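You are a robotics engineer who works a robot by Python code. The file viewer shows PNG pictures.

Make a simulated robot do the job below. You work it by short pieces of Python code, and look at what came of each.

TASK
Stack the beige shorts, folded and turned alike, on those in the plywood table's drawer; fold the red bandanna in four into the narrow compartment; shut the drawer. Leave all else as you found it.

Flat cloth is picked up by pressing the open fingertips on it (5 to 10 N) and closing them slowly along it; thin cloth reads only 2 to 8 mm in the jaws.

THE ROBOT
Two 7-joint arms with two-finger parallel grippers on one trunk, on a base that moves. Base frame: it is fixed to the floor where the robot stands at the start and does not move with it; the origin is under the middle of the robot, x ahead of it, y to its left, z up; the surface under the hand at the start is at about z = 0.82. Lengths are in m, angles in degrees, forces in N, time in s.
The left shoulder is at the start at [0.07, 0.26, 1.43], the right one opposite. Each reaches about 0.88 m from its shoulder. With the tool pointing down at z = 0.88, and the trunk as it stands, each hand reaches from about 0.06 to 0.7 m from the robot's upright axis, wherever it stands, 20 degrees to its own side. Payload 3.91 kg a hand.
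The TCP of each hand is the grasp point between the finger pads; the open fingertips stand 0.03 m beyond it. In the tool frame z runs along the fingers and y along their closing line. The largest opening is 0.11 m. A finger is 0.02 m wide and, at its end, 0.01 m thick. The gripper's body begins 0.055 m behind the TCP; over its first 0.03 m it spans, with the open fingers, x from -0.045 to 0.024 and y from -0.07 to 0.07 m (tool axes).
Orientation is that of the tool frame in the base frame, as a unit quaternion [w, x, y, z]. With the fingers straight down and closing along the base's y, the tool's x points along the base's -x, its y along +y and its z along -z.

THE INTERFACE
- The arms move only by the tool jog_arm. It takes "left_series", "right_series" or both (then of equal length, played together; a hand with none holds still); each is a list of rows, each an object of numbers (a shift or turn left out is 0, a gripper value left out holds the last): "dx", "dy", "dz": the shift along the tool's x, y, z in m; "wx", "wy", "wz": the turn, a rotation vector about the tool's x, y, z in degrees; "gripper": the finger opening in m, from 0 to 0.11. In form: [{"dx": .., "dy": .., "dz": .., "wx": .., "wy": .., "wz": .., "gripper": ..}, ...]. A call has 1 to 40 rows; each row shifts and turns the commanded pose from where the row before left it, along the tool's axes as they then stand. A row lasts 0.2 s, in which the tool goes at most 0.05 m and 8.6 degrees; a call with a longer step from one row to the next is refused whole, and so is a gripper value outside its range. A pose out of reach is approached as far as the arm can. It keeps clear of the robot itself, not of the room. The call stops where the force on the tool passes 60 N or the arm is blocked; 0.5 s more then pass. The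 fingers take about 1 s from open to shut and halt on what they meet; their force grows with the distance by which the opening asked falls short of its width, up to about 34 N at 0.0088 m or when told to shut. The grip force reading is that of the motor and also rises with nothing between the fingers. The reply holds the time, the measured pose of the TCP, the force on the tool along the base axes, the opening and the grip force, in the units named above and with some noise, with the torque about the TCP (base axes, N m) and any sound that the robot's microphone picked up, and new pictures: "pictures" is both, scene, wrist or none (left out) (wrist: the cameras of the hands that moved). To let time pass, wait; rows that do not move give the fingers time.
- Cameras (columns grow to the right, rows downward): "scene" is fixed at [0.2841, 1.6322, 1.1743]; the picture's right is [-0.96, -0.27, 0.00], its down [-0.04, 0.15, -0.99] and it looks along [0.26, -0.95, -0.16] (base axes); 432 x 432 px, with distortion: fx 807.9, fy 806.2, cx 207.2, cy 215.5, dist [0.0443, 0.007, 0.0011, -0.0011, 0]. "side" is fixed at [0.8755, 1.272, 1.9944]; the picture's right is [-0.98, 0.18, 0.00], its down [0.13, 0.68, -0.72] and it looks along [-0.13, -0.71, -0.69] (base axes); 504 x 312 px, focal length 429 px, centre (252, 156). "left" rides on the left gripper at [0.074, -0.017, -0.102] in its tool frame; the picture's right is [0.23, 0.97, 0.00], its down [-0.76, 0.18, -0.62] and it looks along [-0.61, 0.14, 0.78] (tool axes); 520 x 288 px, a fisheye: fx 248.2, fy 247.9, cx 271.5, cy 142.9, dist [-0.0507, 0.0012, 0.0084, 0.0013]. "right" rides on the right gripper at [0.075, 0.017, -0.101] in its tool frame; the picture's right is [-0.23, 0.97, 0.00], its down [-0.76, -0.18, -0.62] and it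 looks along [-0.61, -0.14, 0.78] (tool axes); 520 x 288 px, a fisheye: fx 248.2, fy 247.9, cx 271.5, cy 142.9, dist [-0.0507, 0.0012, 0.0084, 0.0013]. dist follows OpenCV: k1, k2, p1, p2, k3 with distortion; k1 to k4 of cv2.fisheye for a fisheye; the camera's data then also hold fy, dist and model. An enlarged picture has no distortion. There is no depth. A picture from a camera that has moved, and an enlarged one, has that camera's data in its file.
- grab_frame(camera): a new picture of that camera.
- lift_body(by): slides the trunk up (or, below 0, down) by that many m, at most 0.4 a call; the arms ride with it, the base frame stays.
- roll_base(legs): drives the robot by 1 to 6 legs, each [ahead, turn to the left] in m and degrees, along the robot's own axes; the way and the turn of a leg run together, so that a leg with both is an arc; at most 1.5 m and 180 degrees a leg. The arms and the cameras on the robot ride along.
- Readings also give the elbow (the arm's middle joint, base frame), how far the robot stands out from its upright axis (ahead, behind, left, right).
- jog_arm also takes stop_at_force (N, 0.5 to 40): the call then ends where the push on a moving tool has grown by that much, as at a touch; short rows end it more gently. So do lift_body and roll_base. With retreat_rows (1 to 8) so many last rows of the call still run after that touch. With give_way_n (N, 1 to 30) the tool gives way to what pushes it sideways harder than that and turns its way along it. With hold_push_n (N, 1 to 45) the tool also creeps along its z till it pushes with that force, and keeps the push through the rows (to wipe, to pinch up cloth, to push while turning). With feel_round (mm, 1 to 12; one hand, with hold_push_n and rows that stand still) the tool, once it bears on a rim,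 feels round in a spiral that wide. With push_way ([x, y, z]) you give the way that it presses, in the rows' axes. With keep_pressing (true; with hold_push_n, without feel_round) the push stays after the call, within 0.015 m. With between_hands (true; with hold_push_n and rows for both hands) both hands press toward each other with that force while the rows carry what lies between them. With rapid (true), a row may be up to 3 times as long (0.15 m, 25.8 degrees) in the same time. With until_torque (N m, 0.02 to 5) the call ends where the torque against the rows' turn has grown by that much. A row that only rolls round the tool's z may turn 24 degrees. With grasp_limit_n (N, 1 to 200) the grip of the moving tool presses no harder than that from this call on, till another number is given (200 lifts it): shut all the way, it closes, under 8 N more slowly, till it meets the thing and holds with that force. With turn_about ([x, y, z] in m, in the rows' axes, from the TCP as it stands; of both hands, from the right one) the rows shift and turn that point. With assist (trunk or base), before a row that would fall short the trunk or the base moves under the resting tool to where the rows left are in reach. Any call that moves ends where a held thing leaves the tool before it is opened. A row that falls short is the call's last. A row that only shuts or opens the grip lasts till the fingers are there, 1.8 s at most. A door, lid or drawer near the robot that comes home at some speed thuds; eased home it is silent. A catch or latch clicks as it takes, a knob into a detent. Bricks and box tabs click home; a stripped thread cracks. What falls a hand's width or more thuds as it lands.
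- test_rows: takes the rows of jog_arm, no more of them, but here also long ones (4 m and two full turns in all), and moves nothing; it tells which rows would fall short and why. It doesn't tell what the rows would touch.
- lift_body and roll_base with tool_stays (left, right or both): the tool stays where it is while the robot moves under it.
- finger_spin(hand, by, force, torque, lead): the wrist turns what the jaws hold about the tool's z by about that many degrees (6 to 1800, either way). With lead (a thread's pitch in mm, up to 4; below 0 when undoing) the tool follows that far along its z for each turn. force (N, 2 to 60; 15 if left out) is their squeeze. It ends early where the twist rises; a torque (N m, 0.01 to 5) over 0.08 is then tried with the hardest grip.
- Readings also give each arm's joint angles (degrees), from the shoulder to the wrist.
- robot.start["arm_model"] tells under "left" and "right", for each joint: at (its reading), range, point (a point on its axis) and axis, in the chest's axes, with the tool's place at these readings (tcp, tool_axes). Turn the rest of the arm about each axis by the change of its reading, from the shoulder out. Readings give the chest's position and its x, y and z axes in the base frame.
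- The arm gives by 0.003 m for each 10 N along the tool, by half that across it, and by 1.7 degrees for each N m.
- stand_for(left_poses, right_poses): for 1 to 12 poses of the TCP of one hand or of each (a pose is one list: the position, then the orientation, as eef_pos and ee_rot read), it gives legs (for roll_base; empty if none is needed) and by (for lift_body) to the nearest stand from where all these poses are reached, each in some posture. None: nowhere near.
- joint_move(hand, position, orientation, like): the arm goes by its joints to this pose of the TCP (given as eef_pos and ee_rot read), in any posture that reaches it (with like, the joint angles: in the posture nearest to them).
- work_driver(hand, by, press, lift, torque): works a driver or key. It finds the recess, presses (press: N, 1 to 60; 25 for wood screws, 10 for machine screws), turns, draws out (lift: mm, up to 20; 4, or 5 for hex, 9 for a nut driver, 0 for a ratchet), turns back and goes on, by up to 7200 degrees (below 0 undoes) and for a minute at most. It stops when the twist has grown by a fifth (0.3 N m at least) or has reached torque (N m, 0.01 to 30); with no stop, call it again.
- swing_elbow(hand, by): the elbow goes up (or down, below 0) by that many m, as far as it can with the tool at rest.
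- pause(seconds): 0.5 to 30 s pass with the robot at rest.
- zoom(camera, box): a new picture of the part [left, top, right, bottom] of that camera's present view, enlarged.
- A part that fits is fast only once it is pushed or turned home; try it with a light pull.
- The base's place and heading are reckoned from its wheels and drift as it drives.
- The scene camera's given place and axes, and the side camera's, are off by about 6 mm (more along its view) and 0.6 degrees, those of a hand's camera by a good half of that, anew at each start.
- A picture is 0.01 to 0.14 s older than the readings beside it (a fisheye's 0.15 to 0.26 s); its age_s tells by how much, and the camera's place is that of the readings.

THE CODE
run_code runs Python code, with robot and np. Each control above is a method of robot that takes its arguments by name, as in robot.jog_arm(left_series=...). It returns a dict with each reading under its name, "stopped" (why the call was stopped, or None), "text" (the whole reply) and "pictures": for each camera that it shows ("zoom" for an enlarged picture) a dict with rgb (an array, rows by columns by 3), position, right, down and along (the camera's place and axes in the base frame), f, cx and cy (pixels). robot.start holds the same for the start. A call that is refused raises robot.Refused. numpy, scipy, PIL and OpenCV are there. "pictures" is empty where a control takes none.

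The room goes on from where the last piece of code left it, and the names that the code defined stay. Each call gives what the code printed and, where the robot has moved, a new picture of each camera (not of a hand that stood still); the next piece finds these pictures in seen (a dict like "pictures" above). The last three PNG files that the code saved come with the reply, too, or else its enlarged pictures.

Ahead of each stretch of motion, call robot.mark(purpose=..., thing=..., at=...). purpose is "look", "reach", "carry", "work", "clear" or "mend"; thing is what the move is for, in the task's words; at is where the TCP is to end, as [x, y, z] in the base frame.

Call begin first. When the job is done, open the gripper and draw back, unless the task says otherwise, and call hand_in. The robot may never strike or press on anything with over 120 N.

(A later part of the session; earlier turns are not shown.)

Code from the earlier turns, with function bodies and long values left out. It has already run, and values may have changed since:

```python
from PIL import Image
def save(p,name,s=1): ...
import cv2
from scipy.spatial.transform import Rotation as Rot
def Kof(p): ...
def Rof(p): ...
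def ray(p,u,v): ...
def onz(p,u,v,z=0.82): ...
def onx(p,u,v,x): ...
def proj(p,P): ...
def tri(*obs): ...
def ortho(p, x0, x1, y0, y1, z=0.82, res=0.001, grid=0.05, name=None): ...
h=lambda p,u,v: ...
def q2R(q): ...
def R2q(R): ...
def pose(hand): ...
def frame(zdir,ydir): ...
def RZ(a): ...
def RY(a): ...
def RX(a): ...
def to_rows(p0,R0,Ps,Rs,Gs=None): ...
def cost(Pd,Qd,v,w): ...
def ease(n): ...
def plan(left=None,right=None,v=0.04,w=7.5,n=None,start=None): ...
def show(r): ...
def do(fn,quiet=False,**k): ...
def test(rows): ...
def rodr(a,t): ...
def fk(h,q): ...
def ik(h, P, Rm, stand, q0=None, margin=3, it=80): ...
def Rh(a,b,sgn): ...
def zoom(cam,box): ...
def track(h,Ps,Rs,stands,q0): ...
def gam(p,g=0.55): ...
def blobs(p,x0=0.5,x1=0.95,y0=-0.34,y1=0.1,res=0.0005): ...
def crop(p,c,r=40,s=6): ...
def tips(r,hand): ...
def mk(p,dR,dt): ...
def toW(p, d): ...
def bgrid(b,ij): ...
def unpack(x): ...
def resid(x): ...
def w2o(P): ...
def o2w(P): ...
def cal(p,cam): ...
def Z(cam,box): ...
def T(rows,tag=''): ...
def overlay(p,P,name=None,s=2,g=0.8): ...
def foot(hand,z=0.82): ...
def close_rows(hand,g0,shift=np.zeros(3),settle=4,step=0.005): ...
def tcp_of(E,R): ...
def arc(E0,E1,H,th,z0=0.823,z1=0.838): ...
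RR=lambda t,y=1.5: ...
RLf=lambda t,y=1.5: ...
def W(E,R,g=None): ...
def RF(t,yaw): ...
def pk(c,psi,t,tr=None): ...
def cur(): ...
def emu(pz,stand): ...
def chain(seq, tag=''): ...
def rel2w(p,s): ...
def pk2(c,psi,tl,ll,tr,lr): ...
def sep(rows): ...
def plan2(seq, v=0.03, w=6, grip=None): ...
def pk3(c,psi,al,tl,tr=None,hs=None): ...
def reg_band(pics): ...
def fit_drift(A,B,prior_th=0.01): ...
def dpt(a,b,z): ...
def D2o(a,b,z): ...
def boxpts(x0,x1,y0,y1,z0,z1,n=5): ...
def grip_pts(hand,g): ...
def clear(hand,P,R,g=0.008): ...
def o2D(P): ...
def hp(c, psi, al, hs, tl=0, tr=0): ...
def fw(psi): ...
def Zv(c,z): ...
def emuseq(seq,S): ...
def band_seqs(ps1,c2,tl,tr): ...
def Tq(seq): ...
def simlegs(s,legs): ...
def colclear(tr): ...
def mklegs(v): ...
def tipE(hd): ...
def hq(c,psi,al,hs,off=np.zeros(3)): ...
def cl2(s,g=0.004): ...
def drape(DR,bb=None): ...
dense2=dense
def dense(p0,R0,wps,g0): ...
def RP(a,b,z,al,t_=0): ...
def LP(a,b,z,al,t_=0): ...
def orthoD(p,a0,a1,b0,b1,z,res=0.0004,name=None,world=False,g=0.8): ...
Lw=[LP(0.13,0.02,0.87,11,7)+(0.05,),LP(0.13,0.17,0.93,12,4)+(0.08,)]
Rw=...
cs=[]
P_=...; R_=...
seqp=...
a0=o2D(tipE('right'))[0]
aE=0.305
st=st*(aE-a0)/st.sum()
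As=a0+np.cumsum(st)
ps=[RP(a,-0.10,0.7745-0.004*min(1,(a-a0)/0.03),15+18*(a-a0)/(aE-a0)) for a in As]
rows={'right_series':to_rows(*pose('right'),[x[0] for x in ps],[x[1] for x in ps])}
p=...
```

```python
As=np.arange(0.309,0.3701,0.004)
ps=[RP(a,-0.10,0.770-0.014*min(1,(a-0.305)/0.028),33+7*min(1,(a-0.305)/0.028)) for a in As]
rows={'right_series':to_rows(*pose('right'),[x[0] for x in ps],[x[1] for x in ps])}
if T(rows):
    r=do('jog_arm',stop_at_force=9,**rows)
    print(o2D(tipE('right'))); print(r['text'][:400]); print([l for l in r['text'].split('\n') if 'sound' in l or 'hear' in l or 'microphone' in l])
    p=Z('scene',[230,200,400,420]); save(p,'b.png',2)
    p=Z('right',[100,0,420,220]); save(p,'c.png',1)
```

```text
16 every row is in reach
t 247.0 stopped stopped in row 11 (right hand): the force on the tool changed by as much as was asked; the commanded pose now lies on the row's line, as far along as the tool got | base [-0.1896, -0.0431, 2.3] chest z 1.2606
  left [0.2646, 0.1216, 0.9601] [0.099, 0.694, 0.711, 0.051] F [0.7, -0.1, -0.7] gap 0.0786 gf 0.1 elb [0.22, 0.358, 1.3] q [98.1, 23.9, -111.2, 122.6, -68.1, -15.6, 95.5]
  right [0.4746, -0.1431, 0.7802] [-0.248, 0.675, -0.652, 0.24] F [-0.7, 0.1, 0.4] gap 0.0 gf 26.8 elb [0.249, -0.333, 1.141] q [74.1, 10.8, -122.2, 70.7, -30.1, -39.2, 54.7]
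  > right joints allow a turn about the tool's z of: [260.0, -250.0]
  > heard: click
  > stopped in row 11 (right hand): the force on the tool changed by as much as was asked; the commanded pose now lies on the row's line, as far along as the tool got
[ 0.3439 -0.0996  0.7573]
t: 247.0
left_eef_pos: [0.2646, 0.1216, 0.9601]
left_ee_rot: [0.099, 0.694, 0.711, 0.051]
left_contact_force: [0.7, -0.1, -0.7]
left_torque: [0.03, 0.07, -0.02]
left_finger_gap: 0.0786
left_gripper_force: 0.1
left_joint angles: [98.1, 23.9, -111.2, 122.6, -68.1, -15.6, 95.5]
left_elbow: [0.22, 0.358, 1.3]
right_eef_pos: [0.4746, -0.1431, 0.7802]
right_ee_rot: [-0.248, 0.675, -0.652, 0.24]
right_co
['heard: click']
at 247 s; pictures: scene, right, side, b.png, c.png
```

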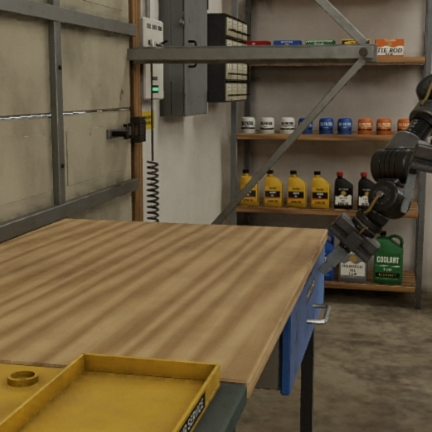

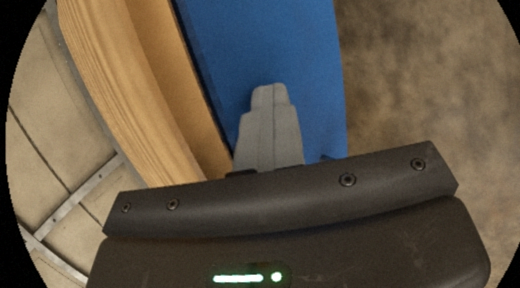

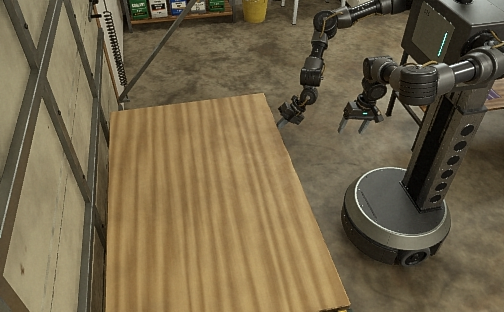

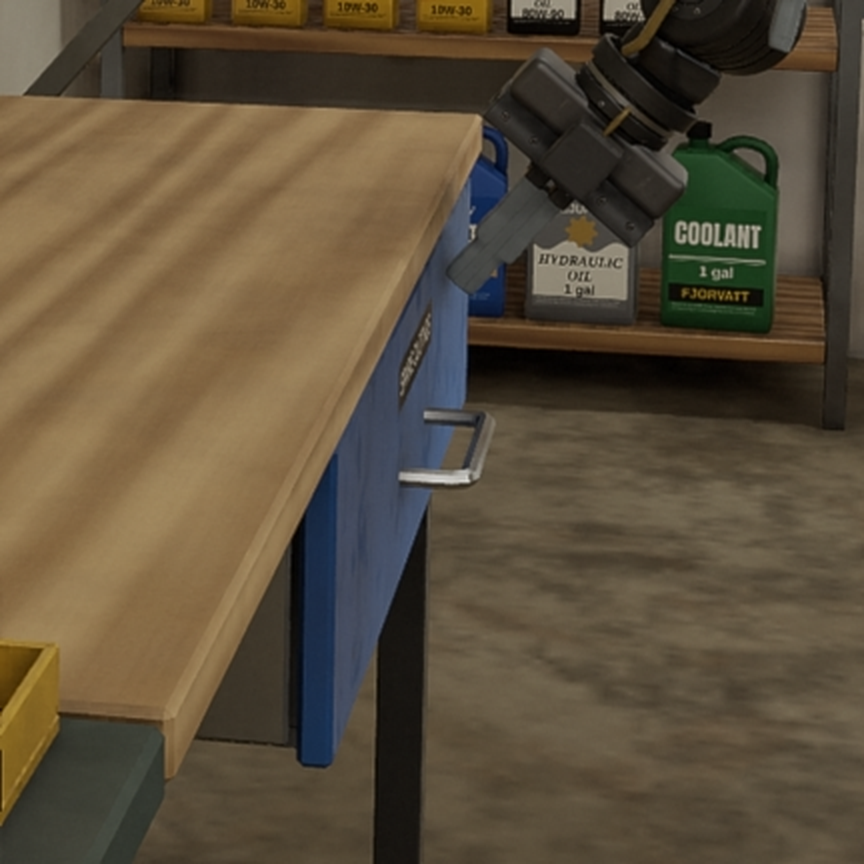

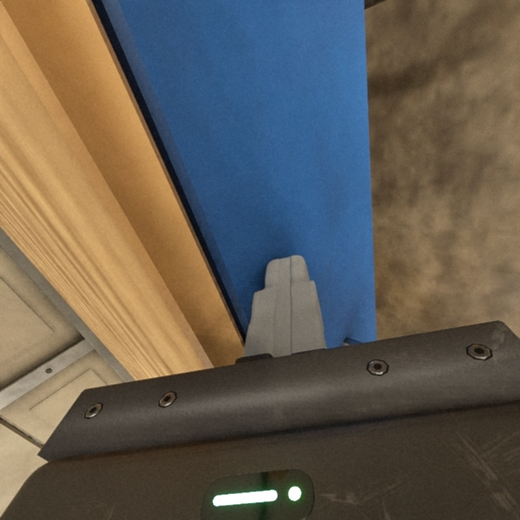

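```python
s0=np.asarray(robot.start['pictures']['scene']['rgb']).astype(np.float32)
s1=np.mean([np.asarray(robot.grab_frame(camera='scene')['pictures']['scene']['rgb']).astype(np.float32) for _ in range(3)],0)
bx=(255,280,345,405)
cr=lambda s:np.array(Image.fromarray(np.clip(255*(s/255)**0.75,0,255).astype(np.uint8)).crop(bx).resize((540,750),Image.BICUBIC))
Image.fromarray(np.hstack([cr(s0),cr(s1)])).save('a.png')
def shift(box):
    x0,y0,x1,y1=box; A=cv2.cvtColor(s0[y0:y1,x0:x1],cv2.COLOR_RGB2BGR); B=cv2.cvtColor(s1[y0:y1,x0:x1],cv2.COLOR_RGB2BGR)
    fa=A[...,0]-A[...,2]; fb=B[...,0]-B[...,2]
    M=np.eye(2,3,dtype=np.float32); cc,M=cv2.findTransformECC(fa,fb,M,cv2.MOTION_TRANSLATION); return round(cc,3),M[:,2].round(2)
print('panel',shift((270,350,312,400)),'yellow tray',shift((180,355,240,425)))
for row in (365,375,385): print(row,(s0[row,274:300,2]-s0[row,274:300,0]).round().astype(int).tolist(),'\n   ',(s1[row,274:300,2]-s1[row,274:300,0]).round().astype(int).tolist())
```

```text
panel (0.999, array([-0.05,  0.07], dtype=float32)) yellow tray (1.0, array([-0.03,  0.07], dtype=float32))
365 [-18, -18, -17, -14, -10, -5, 2, 14, 28, 38, 41, 43, 43, 44, 45, 42, 35, 30, 29, 29, 28, 28, 27, 28, 26, 17] 
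    [-19, -19, -17, -14, -9, -5, 2, 16, 29, 39, 42, 43, 44, 44, 42, 37, 32, 28, 28, 29, 28, 28, 28, 28, 26, 18]
375 [-19, -18, -17, -13, -8, -4, 6, 20, 34, 43, 46, 46, 45, 47, 48, 44, 35, 31, 30, 29, 26, 18, 2, -17, -28, -31] 
    [-19, -19, -16, -12, -8, -4, 5, 19, 34, 43, 46, 46, 47, 47, 46, 41, 34, 29, 29, 28, 25, 17, 1, -17, -28, -31]
385 [-18, -17, -15, -11, -6, 0, 11, 26, 39, 46, 49, 51, 51, 53, 52, 47, 38, 25, 9, -11, -25, -33, -35, -36, -36, -34] 
    [-19, -18, -15, -11, -7, 1, 13, 27, 40, 48, 50, 52, 53, 54, 53, 46, 36, 24, 7, -12, -26, -33, -35, -35, -35, -33]
at 247 s; pictures: a.png
```

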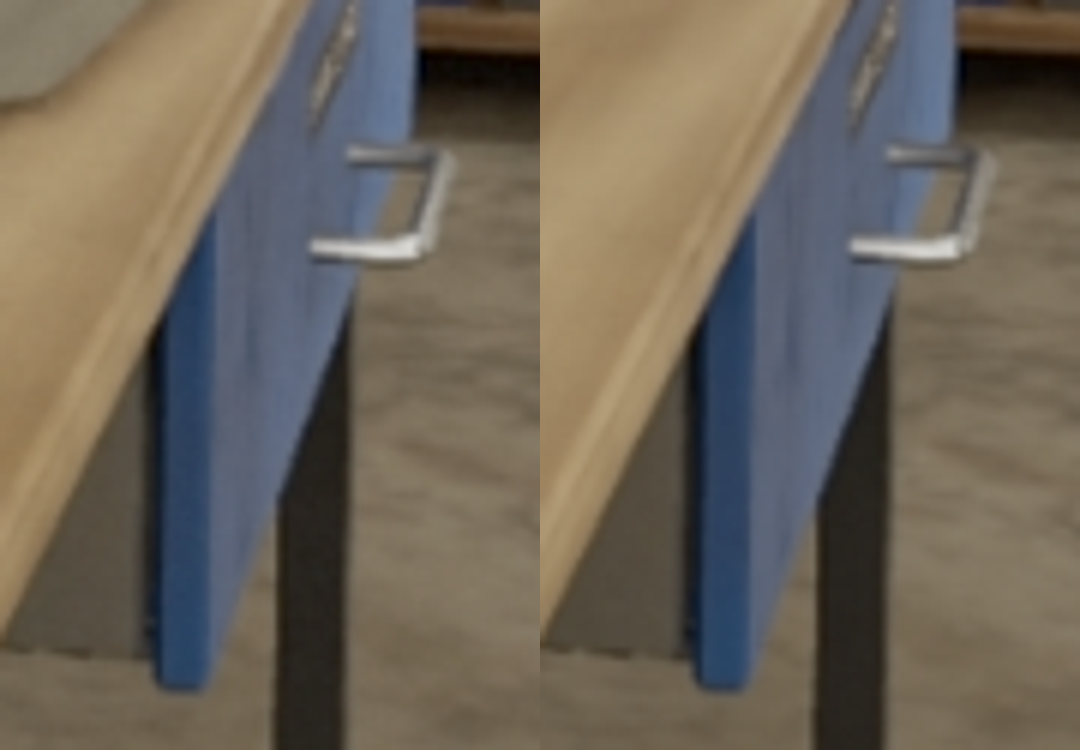

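```python
Rw=[RP(0.29,-0.105,0.785,37)+(0.02,),RP(0.15,-0.20,0.92,18)+(0.08,)]
rows=plan(right=Rw,v=0.035,w=6)
if T(rows):
    robot.mark(purpose='clear',thing='drawer',at=[float(x) for x in Rw[-1][0]])
    r=do('jog_arm',**rows)
    s1=np.mean([np.asarray(robot.grab_frame(camera='scene')['pictures']['scene']['rgb']).astype(np.float32) for _ in range(2)],0)
    print('panel',shift((270,350,312,400)))
    d1=robot.grab_frame(camera='side')['pictures']['side']['rgb']; d0=robot.start['pictures']['side']['rgb']
    Image.fromarray(np.hstack([np.asarray(d0),np.asarray(d1)]).astype(np.uint8)).resize((2016,624),Image.LANCZOS).save('a.png')
    Image.fromarray(np.hstack([s0,s1]).astype(np.uint8)).resize((1728,864),Image.LANCZOS).save('b.png')
```

```text
10 every row is in reach
t 249.7 stopped None | base [-0.1896, -0.0431, 2.3] chest z 1.2603
  left [0.2649, 0.1216, 0.96] [0.099, 0.694, 0.711, 0.051] F [0.7, -0.2, -0.7] gap 0.0786 gf 0.0 elb [0.22, 0.358, 1.3] q [98.1, 23.9, -111.1, 122.6, -68.1, -15.6, 95.5]
  right [0.2937, -0.2501, 0.9478] [-0.115, 0.712, -0.684, 0.11] F [0.7, 0.0, 0.1] gap 0.08 gf 0.1 elb [0.228, -0.473, 1.284] q [96.1, 33.3, -112.8, 125.1, -70.8, -25.1, 89.6]
  > right joints allow a turn about the tool's z of: [80.0, -260.0]
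panel (0.999, array([-0.07,  0.06], dtype=float32))
at 250 s; pictures: scene, right, side, b.png
```

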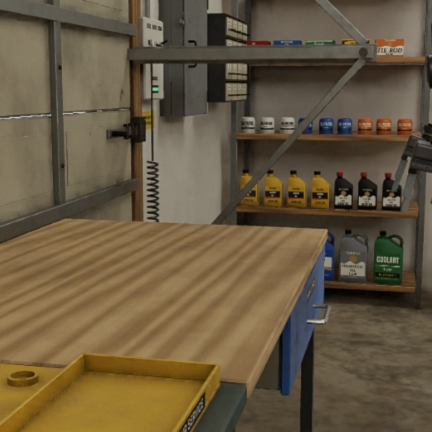

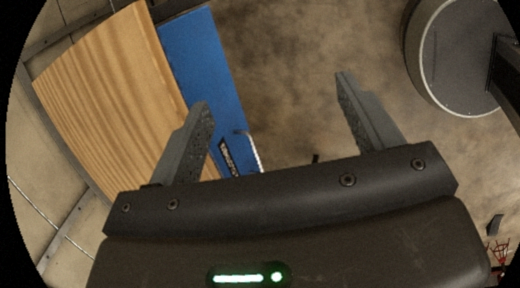

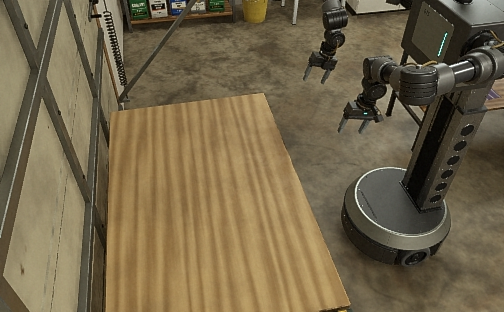

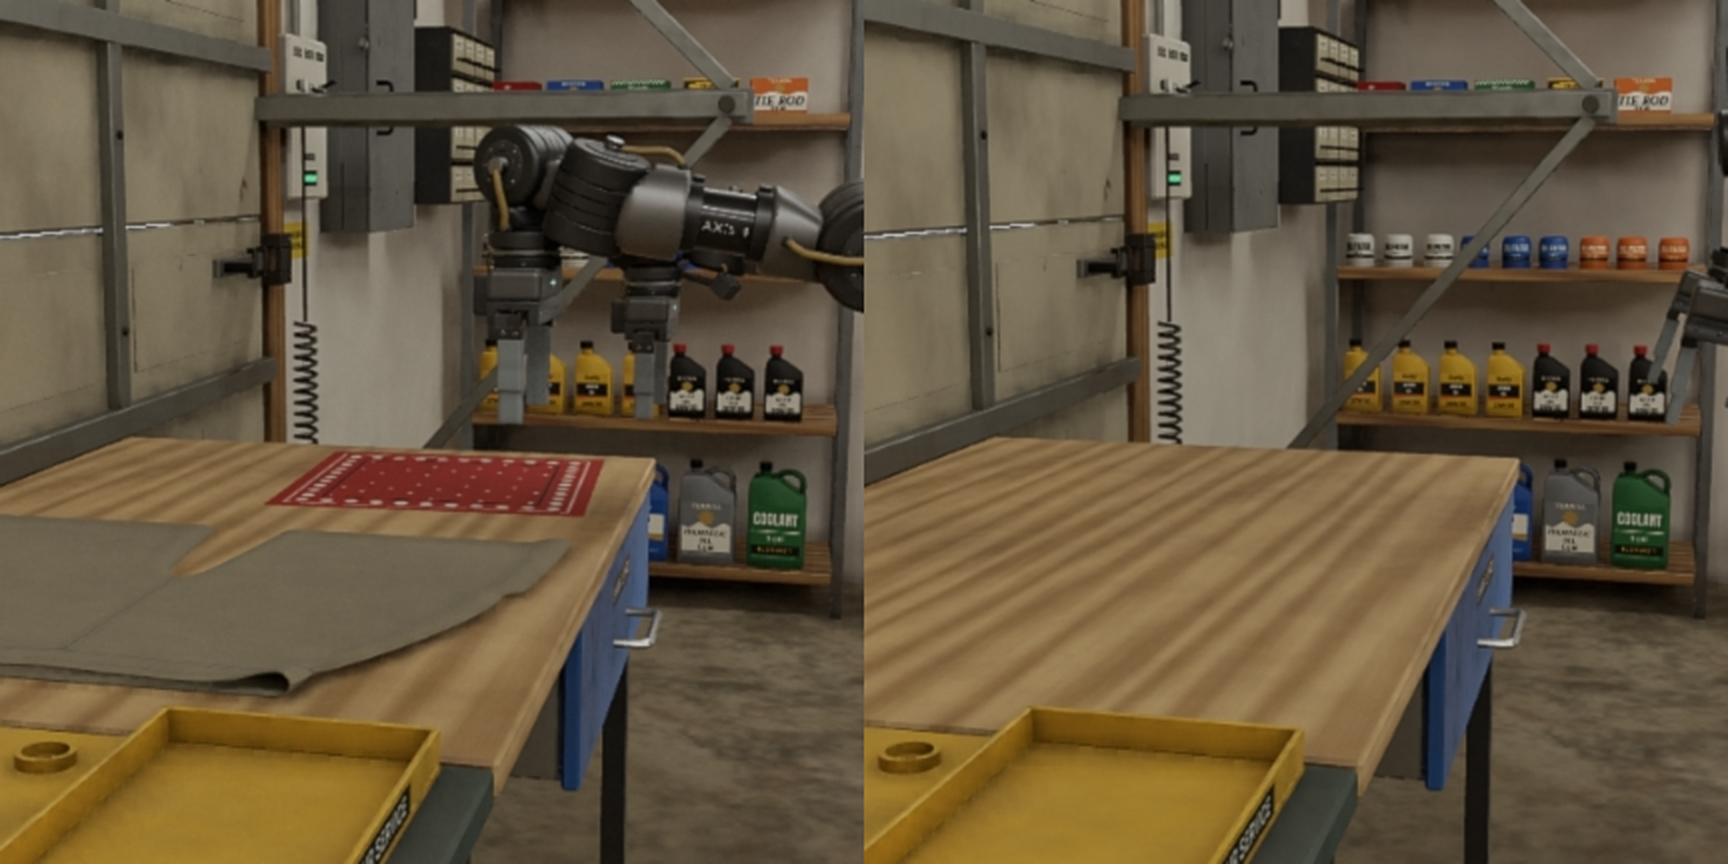

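Request:
hand_in()

```text
Handed in.
```

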